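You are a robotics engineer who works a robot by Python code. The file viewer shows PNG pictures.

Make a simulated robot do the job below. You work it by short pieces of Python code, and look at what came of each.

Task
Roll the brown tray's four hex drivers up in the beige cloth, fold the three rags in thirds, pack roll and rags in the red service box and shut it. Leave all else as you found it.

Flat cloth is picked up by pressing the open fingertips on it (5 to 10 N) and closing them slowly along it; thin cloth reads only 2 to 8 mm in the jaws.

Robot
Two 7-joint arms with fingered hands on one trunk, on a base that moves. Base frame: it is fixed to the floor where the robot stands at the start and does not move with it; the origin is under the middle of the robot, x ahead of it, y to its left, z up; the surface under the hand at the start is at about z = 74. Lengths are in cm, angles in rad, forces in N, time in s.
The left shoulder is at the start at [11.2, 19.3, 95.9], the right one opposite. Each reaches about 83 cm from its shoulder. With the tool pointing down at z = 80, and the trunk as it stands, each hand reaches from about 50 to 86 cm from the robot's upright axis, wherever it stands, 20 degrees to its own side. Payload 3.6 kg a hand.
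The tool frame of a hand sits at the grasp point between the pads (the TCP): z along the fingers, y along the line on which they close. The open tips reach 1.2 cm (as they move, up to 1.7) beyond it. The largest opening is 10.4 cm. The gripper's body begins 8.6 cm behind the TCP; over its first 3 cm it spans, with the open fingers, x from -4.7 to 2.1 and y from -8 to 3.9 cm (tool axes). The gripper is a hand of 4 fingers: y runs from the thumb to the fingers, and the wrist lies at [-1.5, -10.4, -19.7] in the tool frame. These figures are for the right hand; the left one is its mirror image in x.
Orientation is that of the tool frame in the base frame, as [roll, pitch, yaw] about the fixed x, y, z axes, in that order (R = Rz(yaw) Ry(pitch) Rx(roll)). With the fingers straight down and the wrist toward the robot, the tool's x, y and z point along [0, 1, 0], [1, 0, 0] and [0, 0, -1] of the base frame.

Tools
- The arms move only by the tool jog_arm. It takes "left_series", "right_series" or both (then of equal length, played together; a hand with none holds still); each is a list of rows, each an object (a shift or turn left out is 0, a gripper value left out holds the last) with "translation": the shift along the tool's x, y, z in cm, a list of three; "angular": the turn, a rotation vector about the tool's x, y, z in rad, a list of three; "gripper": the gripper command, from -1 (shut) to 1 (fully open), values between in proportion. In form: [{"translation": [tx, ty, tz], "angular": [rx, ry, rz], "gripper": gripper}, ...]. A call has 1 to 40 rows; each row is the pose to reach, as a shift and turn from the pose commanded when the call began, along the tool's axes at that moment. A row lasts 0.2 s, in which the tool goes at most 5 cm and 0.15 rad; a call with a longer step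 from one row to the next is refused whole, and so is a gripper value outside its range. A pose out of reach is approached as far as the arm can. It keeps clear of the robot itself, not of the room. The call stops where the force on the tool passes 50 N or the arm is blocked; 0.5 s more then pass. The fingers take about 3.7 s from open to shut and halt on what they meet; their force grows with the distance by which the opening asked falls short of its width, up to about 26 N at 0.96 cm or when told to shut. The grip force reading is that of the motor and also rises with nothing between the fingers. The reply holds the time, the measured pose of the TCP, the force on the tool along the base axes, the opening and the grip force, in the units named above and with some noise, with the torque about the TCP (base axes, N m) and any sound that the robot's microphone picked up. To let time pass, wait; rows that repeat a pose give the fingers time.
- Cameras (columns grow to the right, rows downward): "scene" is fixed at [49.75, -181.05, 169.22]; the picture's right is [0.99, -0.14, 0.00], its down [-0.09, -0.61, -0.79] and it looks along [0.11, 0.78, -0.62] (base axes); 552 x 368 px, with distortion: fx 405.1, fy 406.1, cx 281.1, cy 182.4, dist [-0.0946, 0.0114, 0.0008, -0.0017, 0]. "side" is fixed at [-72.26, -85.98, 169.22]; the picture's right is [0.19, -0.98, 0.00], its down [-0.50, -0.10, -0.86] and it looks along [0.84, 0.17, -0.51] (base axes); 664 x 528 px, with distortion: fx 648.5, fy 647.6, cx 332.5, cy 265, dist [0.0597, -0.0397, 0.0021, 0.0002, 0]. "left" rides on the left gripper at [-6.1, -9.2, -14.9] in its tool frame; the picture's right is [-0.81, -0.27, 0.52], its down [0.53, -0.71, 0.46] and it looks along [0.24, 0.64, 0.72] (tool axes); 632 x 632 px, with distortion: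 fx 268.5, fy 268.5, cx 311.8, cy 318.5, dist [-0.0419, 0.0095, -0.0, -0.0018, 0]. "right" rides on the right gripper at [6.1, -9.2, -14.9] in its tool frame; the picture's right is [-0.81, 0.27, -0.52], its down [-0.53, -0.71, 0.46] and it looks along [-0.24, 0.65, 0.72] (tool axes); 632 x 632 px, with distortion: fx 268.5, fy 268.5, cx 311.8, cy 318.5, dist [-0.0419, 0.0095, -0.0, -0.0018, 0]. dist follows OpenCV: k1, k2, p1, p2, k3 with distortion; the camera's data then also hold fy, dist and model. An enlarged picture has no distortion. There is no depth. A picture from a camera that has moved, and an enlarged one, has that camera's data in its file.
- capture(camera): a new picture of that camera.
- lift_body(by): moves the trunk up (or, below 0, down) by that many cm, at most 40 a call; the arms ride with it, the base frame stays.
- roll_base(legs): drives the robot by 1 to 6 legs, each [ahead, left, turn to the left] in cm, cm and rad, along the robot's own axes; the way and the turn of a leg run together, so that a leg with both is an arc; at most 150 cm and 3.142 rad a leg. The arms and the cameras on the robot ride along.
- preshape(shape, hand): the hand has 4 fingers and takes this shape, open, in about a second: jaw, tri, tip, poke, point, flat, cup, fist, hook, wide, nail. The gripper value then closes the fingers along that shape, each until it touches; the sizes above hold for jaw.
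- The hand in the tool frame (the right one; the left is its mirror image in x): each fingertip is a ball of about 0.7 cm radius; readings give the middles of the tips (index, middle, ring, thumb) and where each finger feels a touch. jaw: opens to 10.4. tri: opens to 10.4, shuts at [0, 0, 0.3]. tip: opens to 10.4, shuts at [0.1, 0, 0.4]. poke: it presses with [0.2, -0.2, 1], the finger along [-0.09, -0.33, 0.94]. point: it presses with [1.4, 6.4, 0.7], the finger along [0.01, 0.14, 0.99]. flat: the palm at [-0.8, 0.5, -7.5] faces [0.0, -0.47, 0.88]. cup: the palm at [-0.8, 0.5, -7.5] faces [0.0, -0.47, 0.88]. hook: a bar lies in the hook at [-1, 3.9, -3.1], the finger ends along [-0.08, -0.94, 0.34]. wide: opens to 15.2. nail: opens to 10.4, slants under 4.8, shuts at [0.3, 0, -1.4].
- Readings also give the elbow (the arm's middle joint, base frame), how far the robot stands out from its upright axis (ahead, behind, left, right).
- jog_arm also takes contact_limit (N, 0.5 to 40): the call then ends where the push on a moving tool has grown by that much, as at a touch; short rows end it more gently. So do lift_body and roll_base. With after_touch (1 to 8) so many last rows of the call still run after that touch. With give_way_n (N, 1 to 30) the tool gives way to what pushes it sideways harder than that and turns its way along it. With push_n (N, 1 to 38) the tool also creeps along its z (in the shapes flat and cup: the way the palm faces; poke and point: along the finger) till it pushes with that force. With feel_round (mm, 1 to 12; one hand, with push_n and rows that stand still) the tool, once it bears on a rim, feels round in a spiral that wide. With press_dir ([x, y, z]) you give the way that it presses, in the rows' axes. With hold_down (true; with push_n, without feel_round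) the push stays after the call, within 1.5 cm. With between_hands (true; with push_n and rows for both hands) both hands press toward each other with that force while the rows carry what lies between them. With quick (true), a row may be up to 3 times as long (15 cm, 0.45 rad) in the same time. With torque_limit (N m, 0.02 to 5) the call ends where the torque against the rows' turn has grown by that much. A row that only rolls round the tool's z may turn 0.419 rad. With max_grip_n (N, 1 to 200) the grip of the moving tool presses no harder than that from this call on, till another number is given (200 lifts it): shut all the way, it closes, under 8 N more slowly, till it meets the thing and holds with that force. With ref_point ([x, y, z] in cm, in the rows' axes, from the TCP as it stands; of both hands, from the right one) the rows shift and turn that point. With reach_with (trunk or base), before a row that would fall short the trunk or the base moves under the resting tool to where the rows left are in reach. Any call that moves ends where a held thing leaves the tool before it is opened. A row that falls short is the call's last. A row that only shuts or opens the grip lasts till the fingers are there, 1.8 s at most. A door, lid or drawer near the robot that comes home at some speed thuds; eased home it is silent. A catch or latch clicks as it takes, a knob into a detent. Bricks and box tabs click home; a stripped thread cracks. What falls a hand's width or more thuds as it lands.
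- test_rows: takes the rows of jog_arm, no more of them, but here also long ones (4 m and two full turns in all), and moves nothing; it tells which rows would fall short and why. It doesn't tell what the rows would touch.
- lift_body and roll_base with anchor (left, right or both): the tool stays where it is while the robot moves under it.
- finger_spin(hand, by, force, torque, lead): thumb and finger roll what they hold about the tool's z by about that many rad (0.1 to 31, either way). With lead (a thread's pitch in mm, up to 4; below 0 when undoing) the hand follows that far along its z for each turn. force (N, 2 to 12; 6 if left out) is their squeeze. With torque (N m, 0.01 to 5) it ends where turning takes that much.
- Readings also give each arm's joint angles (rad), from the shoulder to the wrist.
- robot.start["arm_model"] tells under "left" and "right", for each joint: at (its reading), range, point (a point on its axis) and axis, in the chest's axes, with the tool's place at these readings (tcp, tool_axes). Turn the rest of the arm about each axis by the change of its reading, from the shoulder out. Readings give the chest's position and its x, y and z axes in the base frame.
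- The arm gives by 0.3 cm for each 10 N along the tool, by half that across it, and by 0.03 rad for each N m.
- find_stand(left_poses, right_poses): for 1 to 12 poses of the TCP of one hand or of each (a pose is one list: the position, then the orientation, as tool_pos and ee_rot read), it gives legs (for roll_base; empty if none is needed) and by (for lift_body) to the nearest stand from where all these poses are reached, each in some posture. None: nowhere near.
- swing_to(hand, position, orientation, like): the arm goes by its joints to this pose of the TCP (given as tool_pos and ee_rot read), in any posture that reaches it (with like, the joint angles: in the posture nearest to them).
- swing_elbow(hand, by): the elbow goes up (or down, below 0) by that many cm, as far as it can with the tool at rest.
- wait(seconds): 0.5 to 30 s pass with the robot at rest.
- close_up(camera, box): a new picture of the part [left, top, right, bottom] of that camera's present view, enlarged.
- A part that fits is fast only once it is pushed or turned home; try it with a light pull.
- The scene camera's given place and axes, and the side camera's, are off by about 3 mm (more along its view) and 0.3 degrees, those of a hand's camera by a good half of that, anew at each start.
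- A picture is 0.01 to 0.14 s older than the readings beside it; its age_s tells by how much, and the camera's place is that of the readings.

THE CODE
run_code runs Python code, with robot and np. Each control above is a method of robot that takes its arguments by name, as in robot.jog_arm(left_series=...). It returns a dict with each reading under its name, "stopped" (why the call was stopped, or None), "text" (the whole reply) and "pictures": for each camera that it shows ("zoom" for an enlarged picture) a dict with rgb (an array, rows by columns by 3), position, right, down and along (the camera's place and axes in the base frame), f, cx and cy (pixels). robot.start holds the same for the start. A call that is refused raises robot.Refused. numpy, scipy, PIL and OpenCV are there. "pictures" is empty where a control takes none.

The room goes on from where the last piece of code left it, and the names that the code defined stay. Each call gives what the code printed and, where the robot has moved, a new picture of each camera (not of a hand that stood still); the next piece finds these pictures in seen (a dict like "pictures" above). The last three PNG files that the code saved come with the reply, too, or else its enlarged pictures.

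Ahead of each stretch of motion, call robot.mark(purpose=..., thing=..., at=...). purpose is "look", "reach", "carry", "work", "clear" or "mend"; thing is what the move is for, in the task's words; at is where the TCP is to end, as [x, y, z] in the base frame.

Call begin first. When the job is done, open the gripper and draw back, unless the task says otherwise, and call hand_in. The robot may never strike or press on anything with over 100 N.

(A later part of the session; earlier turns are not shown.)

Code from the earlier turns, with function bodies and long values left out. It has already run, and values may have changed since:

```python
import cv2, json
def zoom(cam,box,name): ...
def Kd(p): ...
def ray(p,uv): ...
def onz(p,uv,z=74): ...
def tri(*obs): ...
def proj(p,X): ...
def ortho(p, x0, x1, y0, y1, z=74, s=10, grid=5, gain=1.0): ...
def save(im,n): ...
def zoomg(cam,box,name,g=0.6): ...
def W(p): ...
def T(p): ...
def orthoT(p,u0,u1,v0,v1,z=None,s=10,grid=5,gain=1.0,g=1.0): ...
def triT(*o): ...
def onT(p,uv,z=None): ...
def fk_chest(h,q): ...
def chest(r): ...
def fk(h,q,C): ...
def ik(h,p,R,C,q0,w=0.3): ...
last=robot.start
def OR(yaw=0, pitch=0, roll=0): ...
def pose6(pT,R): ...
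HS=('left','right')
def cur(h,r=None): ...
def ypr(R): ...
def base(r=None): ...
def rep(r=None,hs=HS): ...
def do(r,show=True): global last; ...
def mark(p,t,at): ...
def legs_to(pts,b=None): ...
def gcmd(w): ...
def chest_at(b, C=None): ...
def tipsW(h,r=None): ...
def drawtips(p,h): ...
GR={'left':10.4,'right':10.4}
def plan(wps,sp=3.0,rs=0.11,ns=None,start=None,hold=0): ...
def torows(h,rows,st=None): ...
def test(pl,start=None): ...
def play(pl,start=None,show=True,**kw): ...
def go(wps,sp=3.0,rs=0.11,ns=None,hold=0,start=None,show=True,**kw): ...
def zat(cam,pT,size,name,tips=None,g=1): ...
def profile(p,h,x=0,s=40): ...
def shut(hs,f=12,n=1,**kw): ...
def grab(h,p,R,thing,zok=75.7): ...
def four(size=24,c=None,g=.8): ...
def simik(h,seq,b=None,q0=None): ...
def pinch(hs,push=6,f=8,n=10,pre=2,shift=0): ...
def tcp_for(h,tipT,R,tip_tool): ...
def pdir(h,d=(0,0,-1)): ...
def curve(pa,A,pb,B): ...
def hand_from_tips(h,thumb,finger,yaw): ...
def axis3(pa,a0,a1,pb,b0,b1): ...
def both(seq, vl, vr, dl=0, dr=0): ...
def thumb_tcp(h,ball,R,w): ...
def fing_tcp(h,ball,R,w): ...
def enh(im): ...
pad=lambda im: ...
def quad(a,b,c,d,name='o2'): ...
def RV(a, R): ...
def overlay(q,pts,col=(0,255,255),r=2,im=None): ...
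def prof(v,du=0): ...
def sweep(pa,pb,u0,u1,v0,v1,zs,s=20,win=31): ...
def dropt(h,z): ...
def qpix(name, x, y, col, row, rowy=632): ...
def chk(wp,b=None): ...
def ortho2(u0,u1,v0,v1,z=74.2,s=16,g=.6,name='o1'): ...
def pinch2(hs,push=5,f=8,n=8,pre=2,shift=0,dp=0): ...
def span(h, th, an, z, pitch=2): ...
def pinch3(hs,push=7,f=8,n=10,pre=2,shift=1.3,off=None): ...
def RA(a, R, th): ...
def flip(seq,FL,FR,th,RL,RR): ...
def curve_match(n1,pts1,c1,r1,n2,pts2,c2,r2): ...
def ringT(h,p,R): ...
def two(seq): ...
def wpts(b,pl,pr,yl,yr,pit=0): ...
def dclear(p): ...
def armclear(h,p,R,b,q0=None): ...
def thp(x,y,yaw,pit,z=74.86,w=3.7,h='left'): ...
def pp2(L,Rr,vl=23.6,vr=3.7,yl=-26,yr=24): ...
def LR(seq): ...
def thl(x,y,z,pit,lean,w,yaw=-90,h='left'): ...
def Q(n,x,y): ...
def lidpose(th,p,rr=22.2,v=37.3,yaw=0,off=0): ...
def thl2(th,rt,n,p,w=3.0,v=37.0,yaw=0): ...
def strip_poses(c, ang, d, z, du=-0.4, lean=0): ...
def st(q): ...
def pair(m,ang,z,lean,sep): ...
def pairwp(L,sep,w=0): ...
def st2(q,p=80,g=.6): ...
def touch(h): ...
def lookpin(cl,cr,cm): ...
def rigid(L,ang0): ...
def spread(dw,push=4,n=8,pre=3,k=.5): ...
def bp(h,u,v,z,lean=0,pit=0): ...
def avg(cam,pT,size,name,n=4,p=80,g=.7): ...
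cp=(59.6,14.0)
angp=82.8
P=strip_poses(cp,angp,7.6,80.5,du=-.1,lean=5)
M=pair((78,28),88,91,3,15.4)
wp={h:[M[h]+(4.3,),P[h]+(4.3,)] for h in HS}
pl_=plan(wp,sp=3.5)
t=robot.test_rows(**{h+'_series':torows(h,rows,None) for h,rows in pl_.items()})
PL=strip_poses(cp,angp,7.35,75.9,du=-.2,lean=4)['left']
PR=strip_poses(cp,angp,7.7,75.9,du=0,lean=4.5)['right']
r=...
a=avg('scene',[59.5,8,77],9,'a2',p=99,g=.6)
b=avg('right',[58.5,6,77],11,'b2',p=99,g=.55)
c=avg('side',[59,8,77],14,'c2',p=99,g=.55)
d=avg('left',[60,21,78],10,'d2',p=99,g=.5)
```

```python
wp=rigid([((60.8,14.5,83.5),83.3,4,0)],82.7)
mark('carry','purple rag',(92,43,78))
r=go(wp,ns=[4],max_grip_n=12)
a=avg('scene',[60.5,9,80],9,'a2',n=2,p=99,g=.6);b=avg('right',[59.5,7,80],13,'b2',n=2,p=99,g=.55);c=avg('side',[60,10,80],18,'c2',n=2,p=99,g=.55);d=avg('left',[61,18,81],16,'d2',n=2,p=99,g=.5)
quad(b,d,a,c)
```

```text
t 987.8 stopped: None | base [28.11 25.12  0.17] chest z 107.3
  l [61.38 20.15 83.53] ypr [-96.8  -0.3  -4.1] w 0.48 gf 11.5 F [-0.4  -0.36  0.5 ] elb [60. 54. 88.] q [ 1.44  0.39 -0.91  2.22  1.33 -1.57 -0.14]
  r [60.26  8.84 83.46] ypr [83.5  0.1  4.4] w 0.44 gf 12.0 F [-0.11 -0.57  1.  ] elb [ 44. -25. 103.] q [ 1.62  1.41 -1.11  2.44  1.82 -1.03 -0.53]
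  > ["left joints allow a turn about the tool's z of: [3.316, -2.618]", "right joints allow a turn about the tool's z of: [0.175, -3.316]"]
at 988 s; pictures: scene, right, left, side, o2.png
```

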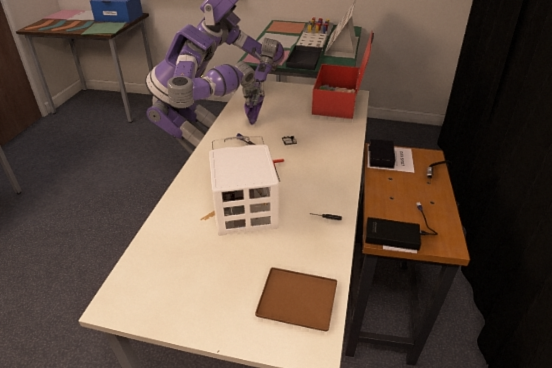

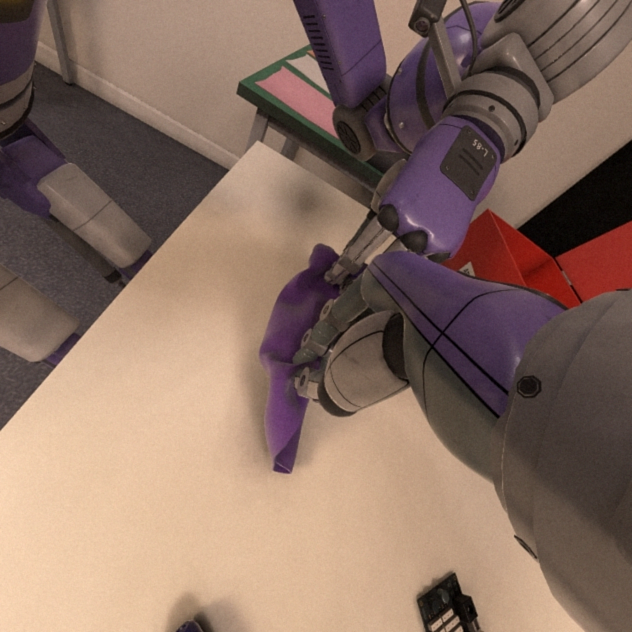

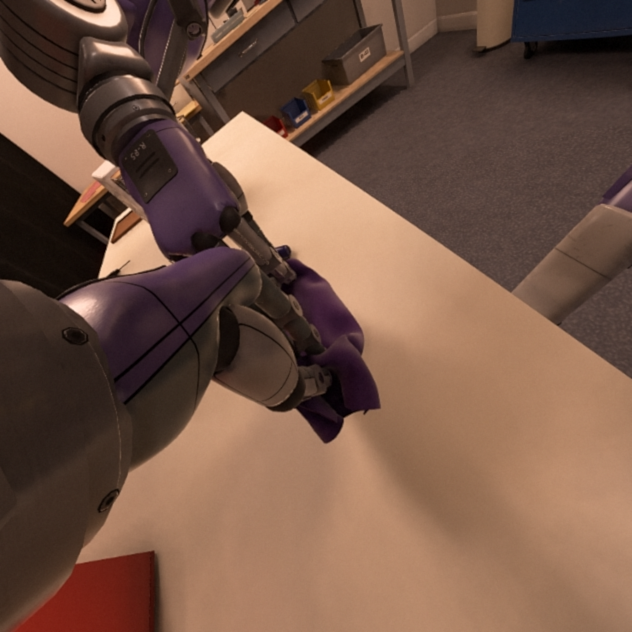

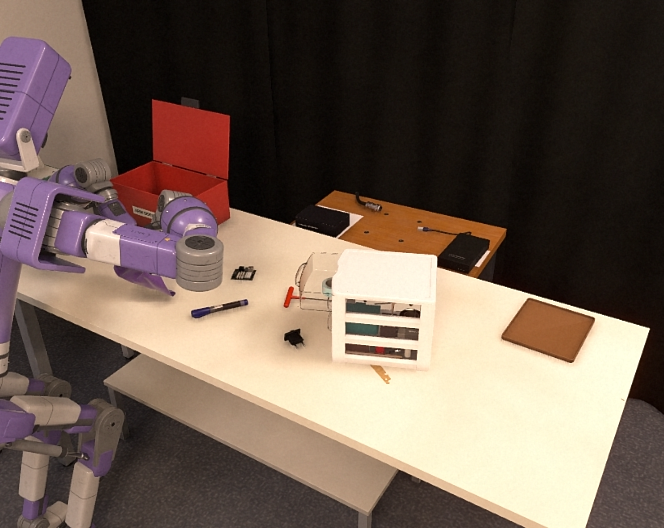

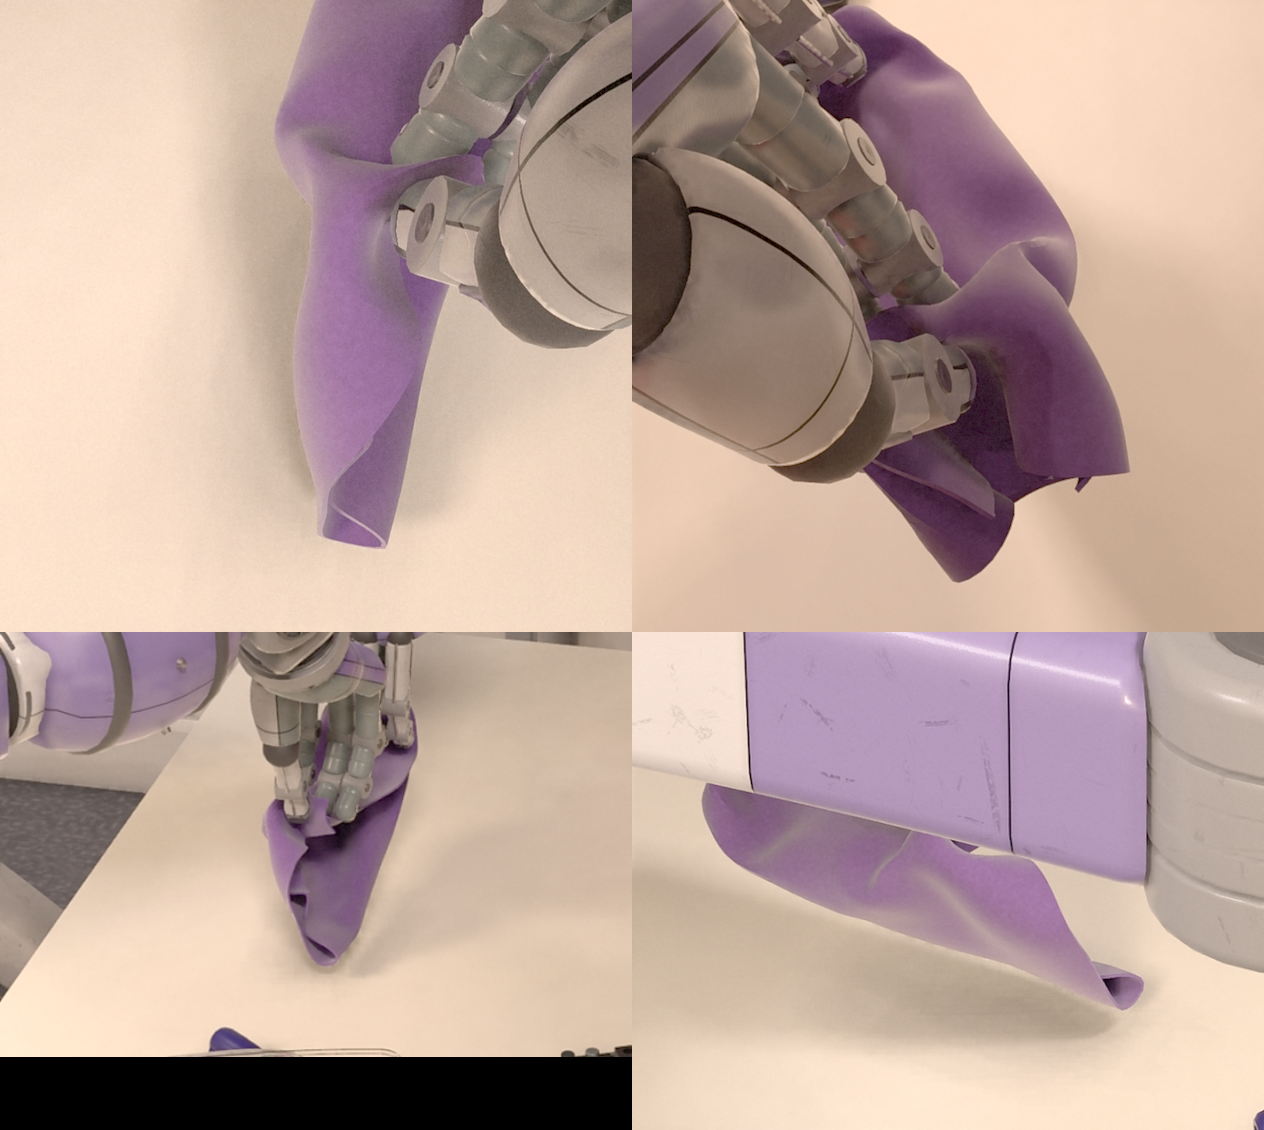

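```python
wp=rigid([((60.6,14.6,79.5),83.3,4,0),((60.0,14.7,76.2),83.3,4,0)],83.3)
mark('mend','purple rag',wp['right'][-1][0])
r=go(wp,sp=1.5,max_grip_n=12)
a=avg('right',[59,6,76],13,'a',n=1,p=99,g=.55);c=avg('scene',[60,9,77],9,'c',n=1,p=99,g=.6)
p,R=cur('right');GR['right']=.5
e=np.array([np.cos(np.radians(83.3)),np.sin(np.radians(83.3)),0])
r=go({'right':[(p-.4*e+[0,0,.5],R,1.6),(p-1.9*e+[0,0,2.3],R,4.6)]},ns=[3,5])
b=avg('right',[59,6,76],13,'b',n=1,p=99,g=.55);d=avg('scene',[60,9,77],9,'d',n=1,p=99,g=.6)
for q in (b,d): q['im']=overlay(q,dropt('right',75.3),r=3)
quad(a,b,c,d)
```

```text
t 989.8 stopped: None | base [28.11 25.12  0.17] chest z 107.3
  l [60.57 20.31 76.14] ypr [-96.2   0.1  -4. ] w 0.47 gf 12.3 F [ 0.43 -0.59  0.6 ] elb [56. 56. 84.] q [ 1.28  0.46 -1.    2.2   1.18 -1.44 -0.27]
  r [59.47  9.02 76.24] ypr [83.  -0.2  3.9] w 0.43 gf 12.6 F [-0.11 -0.57  1.4 ] elb [ 44. -25. 101.] q [ 1.44  1.38 -1.22  2.41  1.59 -0.88 -0.56]
  > ["left joints allow a turn about the tool's z of: [3.316, -1.222]", "right joints allow a turn about the tool's z of: [0.175, -3.491]"]
t 991.8 stopped: None | base [28.11 25.12  0.17] chest z 107.3
  r [59.21  7.15 78.54] ypr [83.  -0.2  3.8] w 4.38 gf 0.1 F [-0.14 -0.48  1.2 ] elb [ 42. -25. 103.] q [ 1.47  1.47 -1.17  2.43  1.72 -0.9  -0.64]
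  > ["right joints allow a turn about the tool's z of: [0.175, -3.316]"]
at 992 s; pictures: scene, right, left, side, o2.png
```

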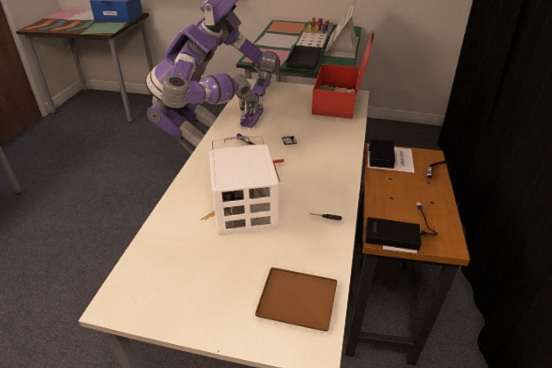

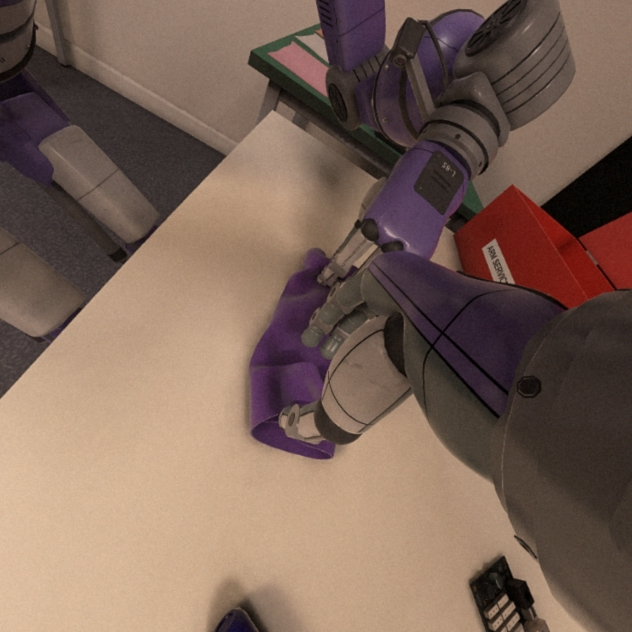

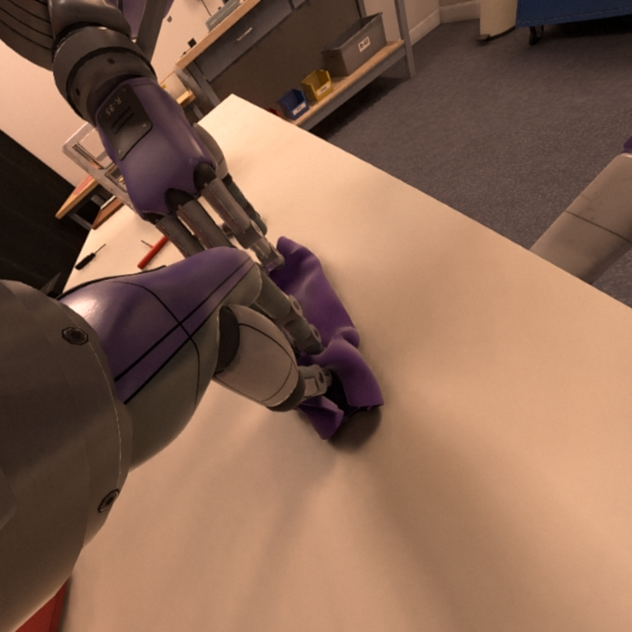

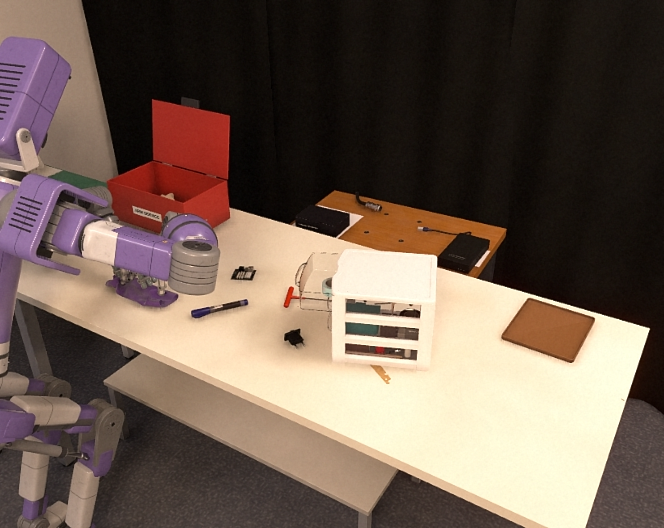

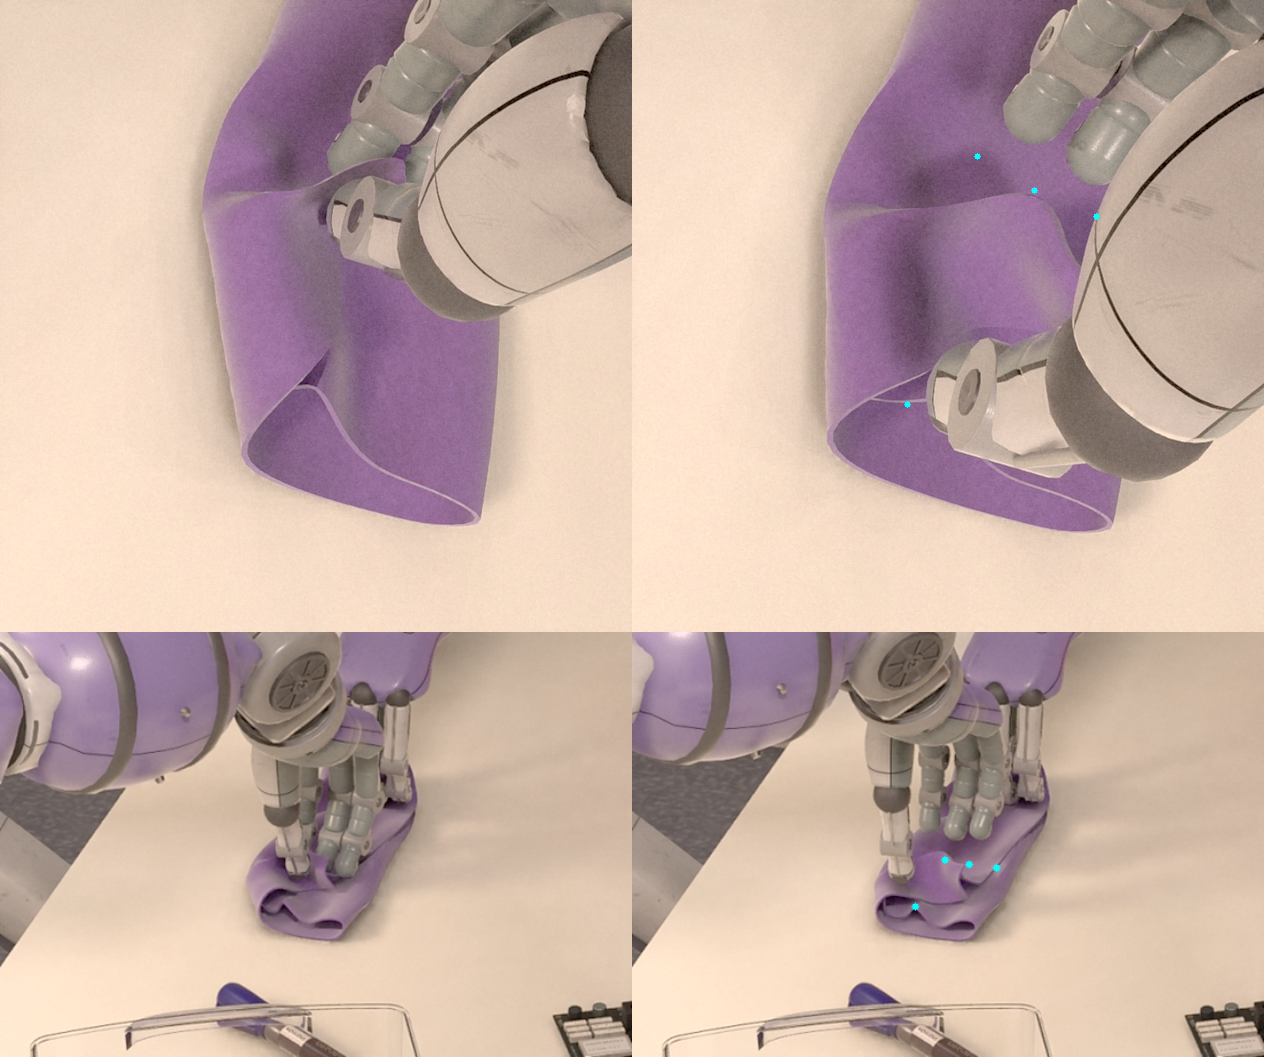

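```python
for nm,x,y,z in [('near fold end',830,438,75.3),('inner edge',925,402,76),('inner edge',985,462,75.2),('inner edge',1050,490,75.3),('far fold end',1110,525,74.8),('top edge',925,375,76.5),('top edge',985,335,75.8),('top edge',1060,335,75.6),('ridge',1030,195,77.3),('ridge',880,208,76.5),('flap edge',1075,260,76.5)]:
    print(nm,onT(*Q('b',x,y),z=z))
print(triT(Q('b',1110,525),Q('d',975,932)),triT(Q('b',830,438),Q('d',877,912)),triT(Q('b',1040,200),Q('d',960,866)))
print(T(tipsW('right')),T(tipsW('left')))
c=avg('side',[60,7,76],12,'c2',n=2,p=99,g=.55);save(c['im'],'o2')
```

```text
near fold end [57.48  3.13 75.3 ]
inner edge [58.94  4.12 76.  ]
inner edge [60.78  3.61 75.2 ]
inner edge [62.3   3.45 75.3 ]
far fold end [64.11  3.27 74.8 ]
top edge [58.65  4.45 76.5 ]
top edge [59.96  5.89 75.8 ]
top edge [61.81  6.57 75.6 ]
ridge [59.73  8.61 77.3 ]
ridge [56.8  7.4 76.5]
flap edge [61.45  7.97 76.5 ]
(array([63.38,  2.86, 75.19]), array([0.52, 0.52])) (array([57.09,  2.87, 75.6 ]), array([0.36, 0.36])) (array([60.43,  9.31, 75.71]), array([0.24, 0.24]))
[[58.97 10.24 78.17]
 [60.6   9.97 78.07]
 [62.41  9.98 78.36]
 [58.8   4.18 78.27]] [[59.84 19.36 75.81]
 [61.58 19.42 75.8 ]
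 [63.23 19.52 76.  ]
 [60.54 20.93 75.94]]
at 992 s; pictures: o2.png
```

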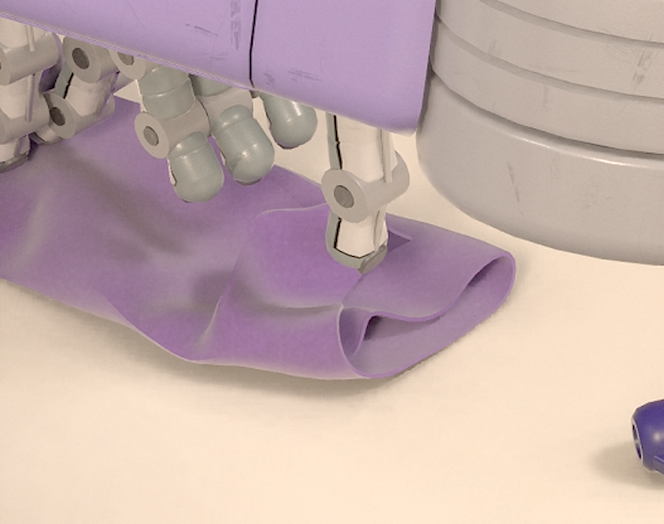

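```python
R=RA(4,OR(86),-4)
mark('mend','purple rag',(60,9.4,75.3))
r=go({'right':[((60.0,7.85,77.8),R,4.4),((60.0,7.85,75.7),R,4.4)]},ns=[2,3])
print(T(tipsW('right')))
a=avg('right',[60,6,76],12,'a',n=1,p=99,g=.55)
r=pinch3(['right'],push=9,f=12,n=10,shift=1.5)
print(touch('right'))
b=avg('right',[60,7,76],12,'b',n=1,p=99,g=.55)
if not r['stopped']:
    mark('carry','purple rag',(92,43,78))
    r=go({h:[(cur(h)[0]+[0,0,.6],None,0),(np.r_[cur(h)[0][:2]+[0.5,0.3],81.5],None,0)] for h in HS},ns=[2,5],max_grip_n=12)
c=avg('scene',[60.5,9,79],9,'c',n=1,p=99,g=.6);d=avg('right',[60,8,79],14,'d',n=1,p=99,g=.55)
quad(b,d,a,c)
e=avg('side',[60,12,79],22,'e',n=1,p=99,g=.55);f=avg('left',[61,19,79],16,'f',n=1,p=99,g=.5)
save(np.hstack([cv2.resize(e['im'],(795,632)),f['im']]),'o1')
```

```text
t 993.2 stopped: None | base [28.11 25.12  0.17] chest z 107.3
  r [60.05  7.89 75.66] ypr [85.8  0.3  4. ] w 4.42 gf 0.1 F [-0.01 -0.54  1.5 ] elb [ 44. -25. 101.] q [ 1.42  1.39 -1.2   2.35  1.68 -0.9  -0.7 ]
  > ["right joints allow a turn about the tool's z of: [0.349, -3.491]"]
[[59.59 10.86 75.27]
 [61.32 10.72 75.2 ]
 [63.09 10.66 75.46]
 [59.79  4.91 75.37]]
t 996.1 stopped: None | base [28.11 25.12  0.17] chest z 107.31
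  r [60.11  9.39 75.23] ypr [85.8  0.2  3.9] w 1.37 gf 12.2 F [-0.44 -1.98 10.5 ] elb [ 45. -24. 100.] q [ 1.42  1.33 -1.21  2.36  1.61 -0.9  -0.63]
  > ["right joints allow a turn about the tool's z of: [0.349, -3.491]"]
[]
t 998.1 stopped: None | base [28.11 25.12  0.17] chest z 107.3
  l [61.03 20.61 81.5 ] ypr [-96.2   0.1  -4. ] w 0.47 gf 11.3 F [ 0.02 -0.63  0.3 ] elb [59. 55. 86.] q [ 1.38  0.43 -0.93  2.24  1.29 -1.53 -0.18]
  r [60.61  9.66 81.27] ypr [86.   0.   4.1] w 0.85 gf 11.6 F [-0.01 -0.54  0.9 ] elb [ 46. -24. 102.] q [ 1.53  1.35 -1.09  2.41  1.75 -1.03 -0.55]
  > ["left joints allow a turn about the tool's z of: [3.316, -2.443]", "right joints allow a turn about the tool's z of: [0.175, -3.316]"]
at 998 s; pictures: scene, right, left, side, o2.png, o1.png
```

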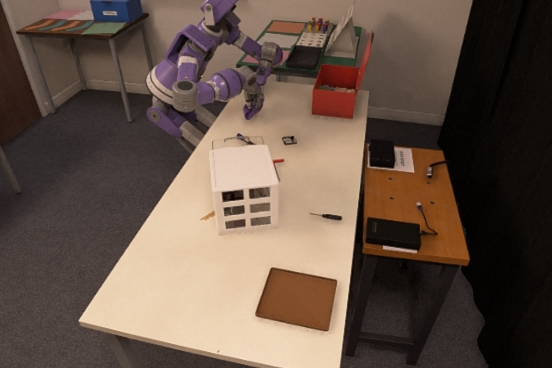

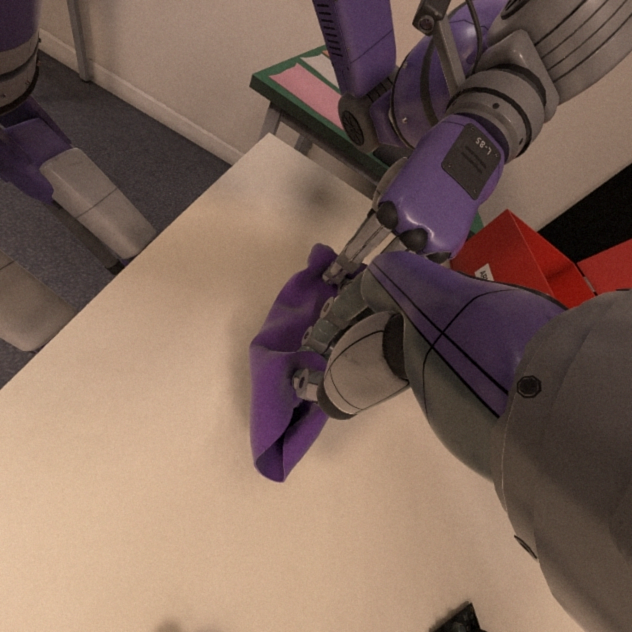

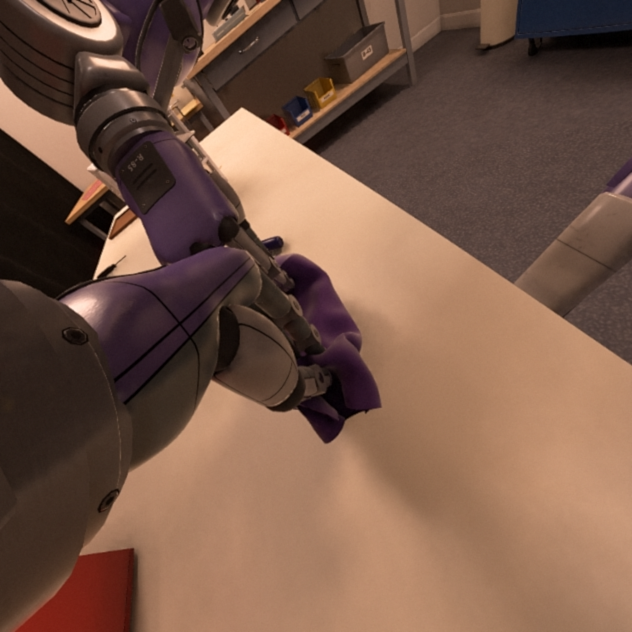

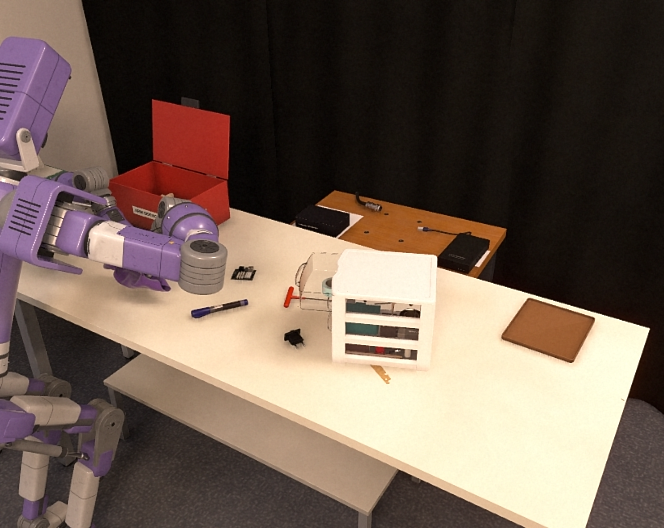

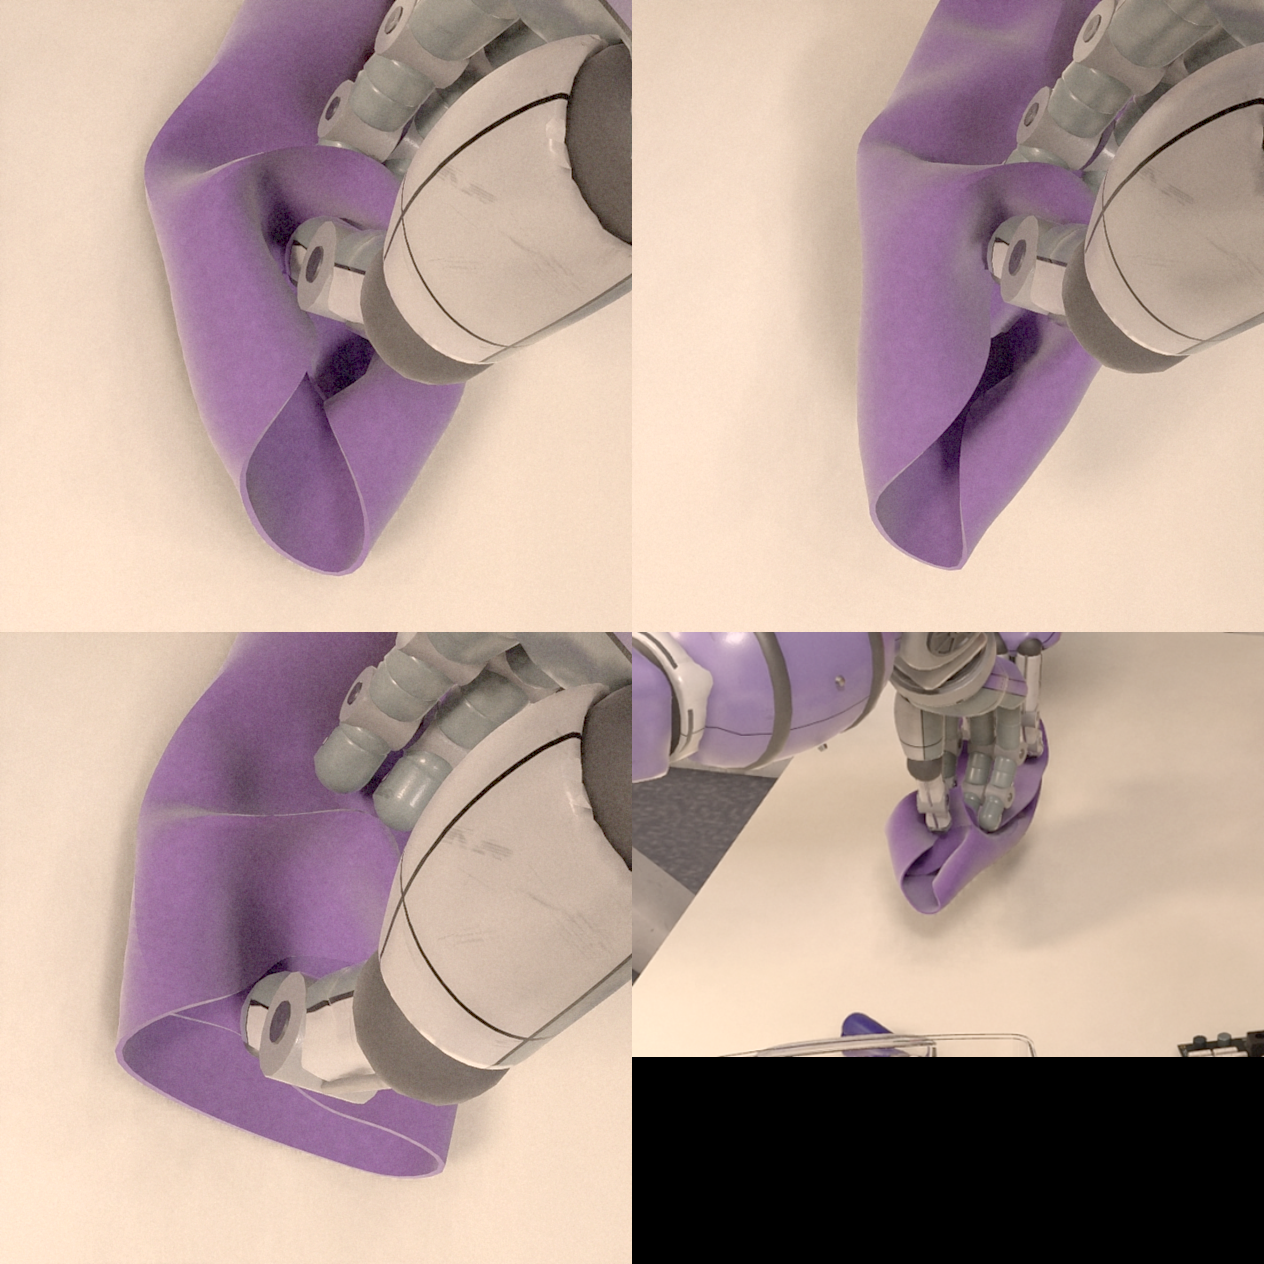

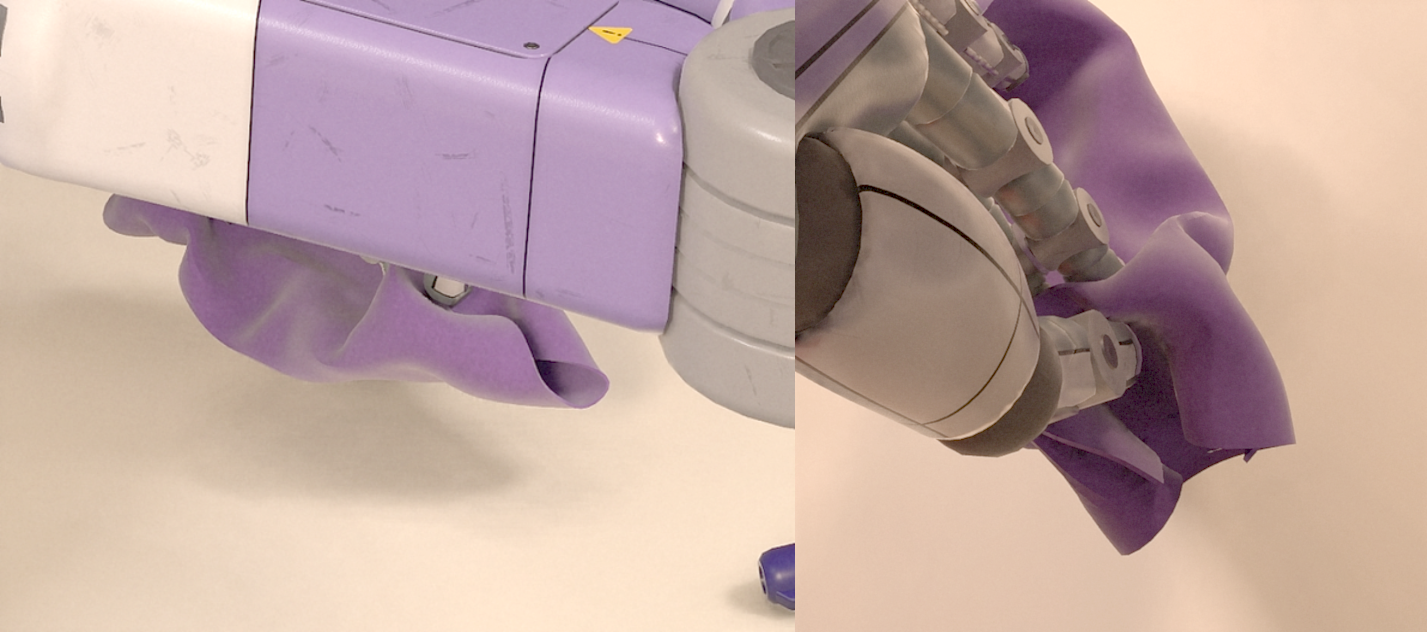

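```python
L=[((65,19,89.5),87.5,4,0),((77,29.5,95.5),89,2,-1),((89,37,95.5),90,0,-2),((92.5,37.4,91),90,0,-2),((92.3,37.4,84),90,-1,-2)]
wp=rigid(L,86.3);chk(wp)
mark('carry','purple rag',wp['left'][-1][0])
r=go(wp,sp=3.2,max_grip_n=12)
a=zat('left',[92,44,79],22,'a',g=.5); b=zat('right',[92,30,79],22,'b',g=.45)
save(np.hstack([a['im'],b['im']]),'o2')
```

```text
l [65.1  24.48 89.5 ] [-92.  -0.  -4.] q [ 1.56  0.47 -0.75  2.18  1.52 -1.63 -0.13] err 0.0 0.00 elb [62. 57. 91.] wr [ 68.  35. 109.]
  l [76.95 34.98 95.5 ] [-91.  -1.  -2.] q [ 1.74  0.57 -0.6   1.73  1.67 -1.8  -0.52] err 0.0 0.00 elb [62. 60. 97.] wr [ 79.  45. 115.]
  l [88.86 42.48 95.5 ] [-90.  -2.   0.] q [ 1.96  0.49 -0.69  1.05  1.55 -1.85 -1.03] err 0.0 0.00 elb [ 65.  57. 102.] wr [ 90.  52. 116.]
  l [92.36 42.88 91.  ] [-90.  -2.   0.] q [ 1.99  0.41 -0.74  0.78  1.49 -1.78 -1.24] err 0.0 0.00 elb [ 66.  55. 103.] wr [ 94.  53. 111.]
  l [92.16 42.88 84.  ] [-90.  -2.   1.] q [ 1.84  0.44 -0.74  0.85  1.47 -1.66 -1.28] err 0.0 0.00 elb [65. 56. 99.] wr [ 93.  53. 104.]
  r [64.9  13.52 89.5 ] [88. -0.  4.] q [ 1.8   1.1  -1.02  2.28  1.87 -1.26 -0.37] err 0.0 0.00 elb [ 53. -21. 101.] wr [ 67.   3. 109.]
  r [77.05 24.02 95.5 ] [89. -1.  2.] q [ 2.07  0.57 -1.12  1.71  1.81 -1.4  -0.39] err 0.0 0.00 elb [ 65.  -9. 104.] wr [ 79.  14. 115.]
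  r [89.14 31.52 95.5 ] [90. -2.  0.] q [ 2.19  0.11 -1.18  0.89  1.76 -1.45 -0.78] err 0.0 0.00 elb [ 68.   5. 108.] wr [ 91.  22. 116.]
  r [92.64 31.92 91.  ] [90. -2.  0.] q [ 2.17 -0.06 -1.19  0.5   1.75 -1.43 -1.04] err 0.0 0.00 elb [ 68.  10. 107.] wr [ 94.  22. 111.]
  r [92.44 31.92 84.  ] [90. -2. -1.] q [ 2.04 -0.   -1.22  0.62  1.71 -1.31 -1.04] err 0.0 0.00 elb [ 68.   9. 103.] wr [ 94.  22. 104.]
t 1002.4 stopped: None | base [28.11 25.12  0.17] chest z 107.3
  l [92.28 42.72 83.94] ypr [-90.3  -1.8   0.9] w 0.47 gf 12.1 F [ 0.28 -0.75  0.4 ] elb [65. 56. 99.] q [ 1.86  0.45 -0.81  0.83  1.53 -1.64 -1.29]
  r [92.38 32.   83.98] ypr [90.2 -2.1 -1.1] w 0.84 gf 11.7 F [-0.21 -0.29  1.4 ] elb [ 68.   8. 103.] q [ 2.05  0.   -1.29  0.62  1.78 -1.28 -1.04]
  > ["left joints allow a turn about the tool's z of: [0.175, -3.665]", "right joints allow a turn about the tool's z of: [2.443, 0.0]"]
at 1003 s; pictures: scene, right, left, side, o2.png
```

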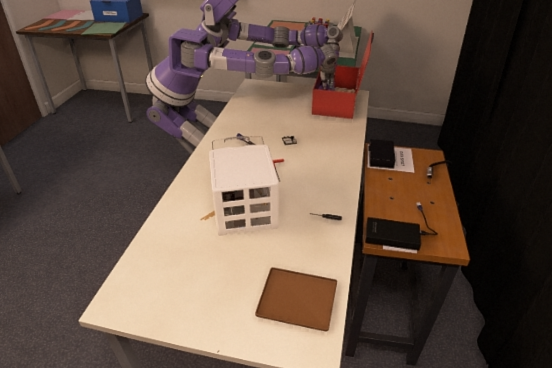

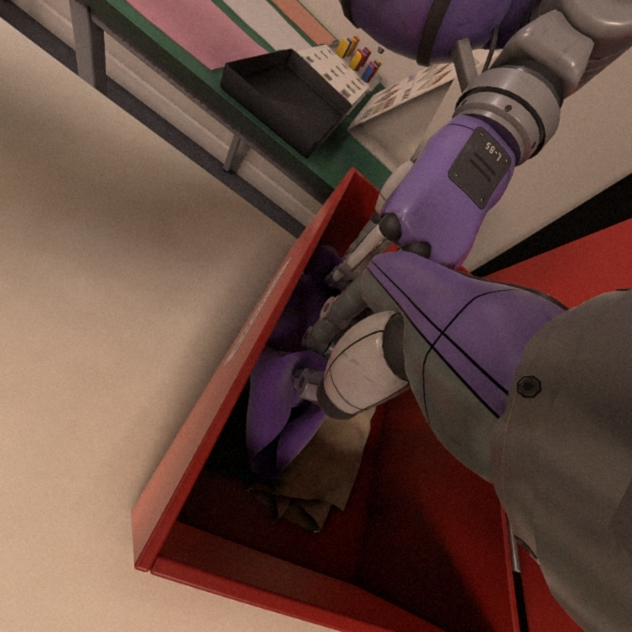

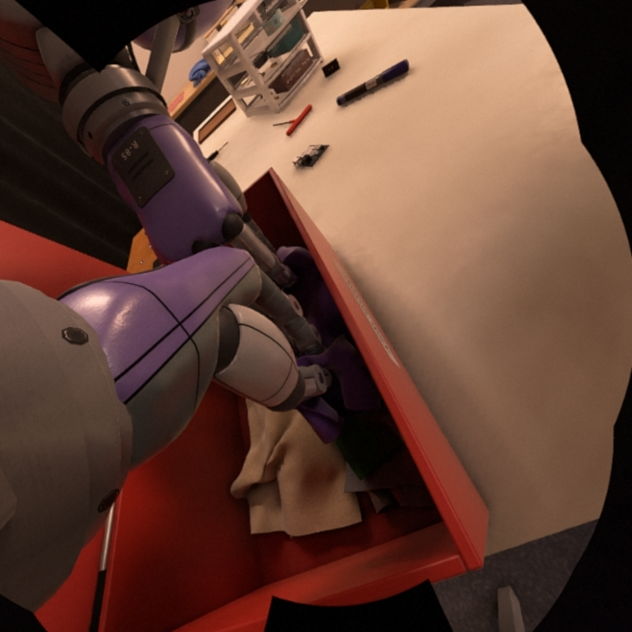

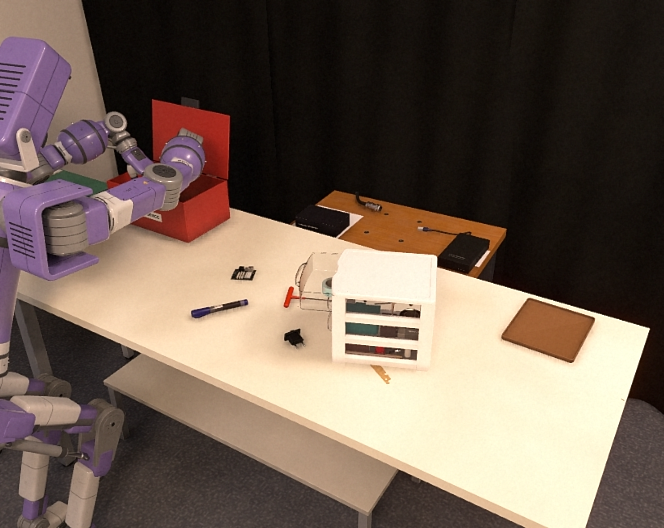

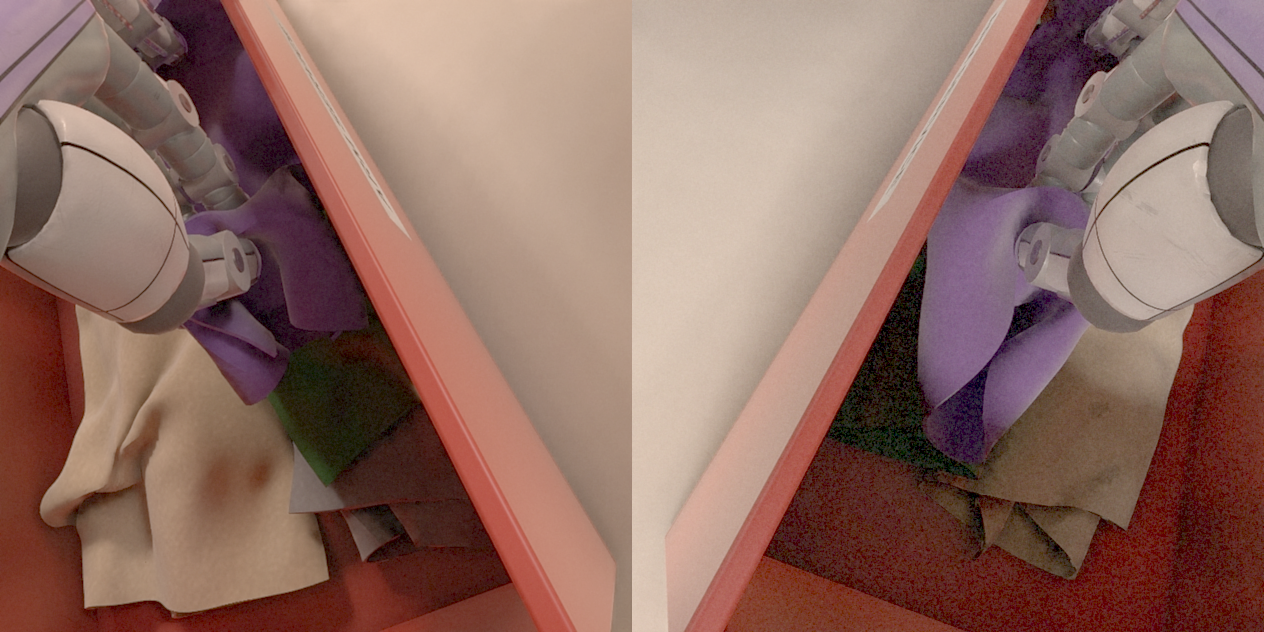

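```python
wp=rigid([((92.25,37.35,81),90,-1.5,-1.5),((92.2,37.3,77.4),90,-2,-1)],90)
mark('carry','purple rag',wp['left'][-1][0])
r=go(wp,sp=1.2,contact_limit=3,max_grip_n=12)
for h in HS: print(touch(h),T(last[h+'_wrist_torque']))
if all(abs(T(last[h+'_ft_force'])[1])<3 for h in HS):
    GR['left']=.5;GR['right']=.85
    mark('work','purple rag',wp['left'][-1][0]+[0,2,-.4])
    r=go({'left':[(cur('left')[0]+[0,.55,0],None,1.6)],'right':[(cur('right')[0]+[0,-.5,0],None,1.8)]},ns=[3])
    r=spread({'left':2.9,'right':2.9},push=3.5,n=8,pre=3,k=.5)
    for h in HS: print(touch(h),T(last[h+'_wrist_torque']),T(tipsW(h)))
```

```text
t 1005.7 stopped: None | base [28.11 25.12  0.17] chest z 107.3
  l [92.11 42.71 77.5 ] ypr [-89.7  -1.    2. ] w 0.47 gf 12.2 F [ 0.21 -0.56  2.2 ] elb [64. 56. 96.] q [ 1.75  0.45 -0.79  0.83  1.5  -1.53 -1.37]
  r [92.21 31.99 77.44] ypr [90.1 -0.9 -1.8] w 0.84 gf 12.3 F [-0.24 -0.51  2.5 ] elb [ 68.   8. 100.] q [ 1.93  0.   -1.27  0.6   1.73 -1.19 -1.12]
  > ["left joints allow a turn about the tool's z of: [0.175, -3.665]", "right joints allow a turn about the tool's z of: [2.443, 0.0]"]
[] [ 0.11 -0.    0.  ]
[] [-0.03 -0.03  0.  ]
t 1006.8 stopped: None | base [28.11 25.12  0.17] chest z 107.29
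  l [92.11 43.18 77.4 ] ypr [-89.7  -1.    2. ] w 1.64 gf 0.0 F [ 0.41 -0.81  0.9 ] elb [64. 56. 96.] q [ 1.75  0.45 -0.79  0.82  1.5  -1.54 -1.39]
  r [92.2  31.44 77.41] ypr [90.1 -0.9 -1.8] w 1.78 gf 0.1 F [-0.06 -0.13  2.2 ] elb [68.  8. 99.] q [ 1.93  0.02 -1.27  0.63  1.73 -1.19 -1.11]
  > ["left joints allow a turn about the tool's z of: [0.175, -3.665]", "right joints allow a turn about the tool's z of: [2.618, 0.0]"]
t 1009.5 stopped: None | base [28.11 25.12  0.17] chest z 107.3
  l [92.14 44.62 76.86] ypr [-89.7  -1.    2. ] w 4.69 gf 5.9 F [ 0.24 -1.51  2.1 ] elb [64. 56. 96.] q [ 1.75  0.46 -0.78  0.78  1.5  -1.54 -1.43]
  r [92.19 30.02 77.11] ypr [90.1 -0.8 -1.8] w 4.78 gf 0.0 F [-0.07  0.19  2.6 ] elb [68.  6. 99.] q [ 1.92  0.07 -1.26  0.68  1.73 -1.2  -1.12]
  > ["left joints allow a turn about the tool's z of: [0.175, -3.665]", "right joints allow a turn about the tool's z of: [2.618, 0.0]"]
[] [ 0.14 -0.02  0.  ] [[91.57 41.49 76.38]
 [93.29 41.54 76.43]
 [94.83 41.73 76.95]
 [92.08 47.83 76.76]]
[] [-0.04 -0.03 -0.02] [[91.63 33.31 76.67]
 [93.28 33.05 76.65]
 [94.99 33.1  77.12]
 [92.2  26.93 76.82]]
at 1010 s; pictures: scene, right, left, side
```

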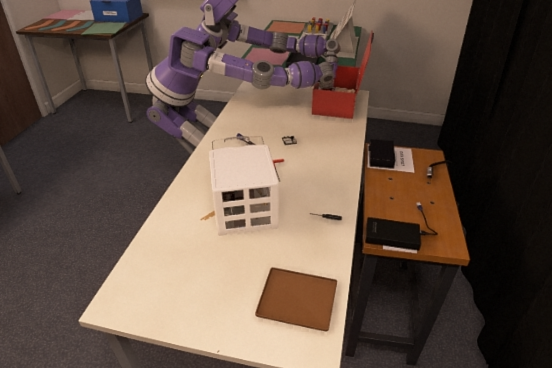

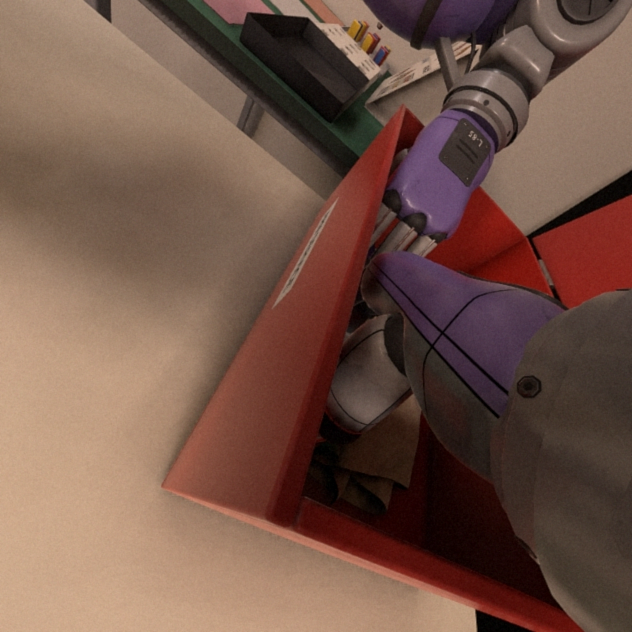

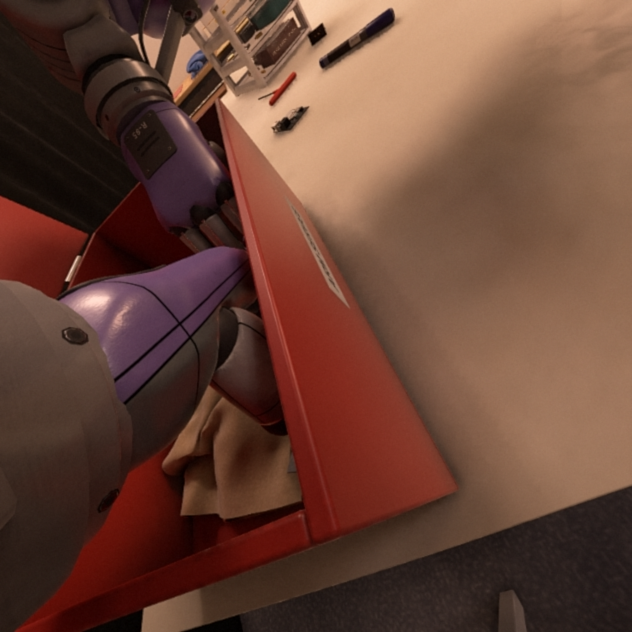

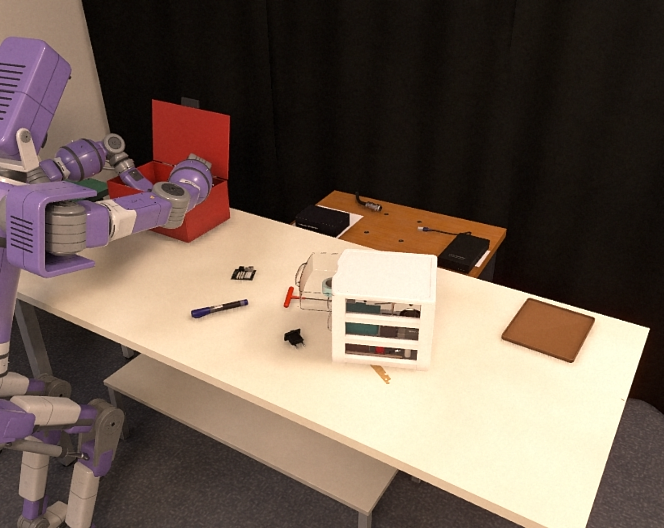

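```python
mark('clear','purple rag',(93.2,44.6,82.5))
GR['left']=4.8;GR['right']=4.8
r=go({'left':[(cur('left')[0]+[0,0,2.7],None,5.1),bp('left',93.2,44.6,82.5,-1)+(5.1,)],'right':[(cur('right')[0]+[0,0,2.7],None,4.8),bp('right',93.2,30,84,1)+(4.8,)]},ns=[2,3])
a=avg('left',[92,45,77.5],15,'a',n=3,p=72,g=.6); b=avg('right',[92,29,77.5],15,'b',n=3,p=62,g=.6);c=avg('left',[92,33,77.5],15,'c',n=3,p=62,g=.6); d=avg('right',[92,43,77.5],15,'d',n=3,p=62,g=.6)
quad(a,b,c,d)
ortho2(86,108,21,54,77.2,19,.42)
```

```text
t 1012.0 stopped: None | base [28.11 25.12  0.17] chest z 107.29
  l [93.25 44.7  82.41] ypr [-90.2  -0.3   1.1] w 5.04 gf 0.0 F [-0.2  -0.61 -0.1 ] elb [ 66.  55. 100.] q [ 1.88  0.41 -0.77  0.67  1.5  -1.64 -1.43]
  r [93.23 30.06 84.  ] ypr [89.6 -0.2  0.8] w 4.66 gf 0.0 F [-0.17 -0.7   1.2 ] elb [ 68.   9. 103.] q [ 2.05 -0.02 -1.2   0.49  1.76 -1.35 -1.13]
  > ["left joints allow a turn about the tool's z of: [0.0, -3.491]", "right joints allow a turn about the tool's z of: [2.618, 0.0]"]
at 1012 s; pictures: scene, right, left, side, o2.png, o1.png
```

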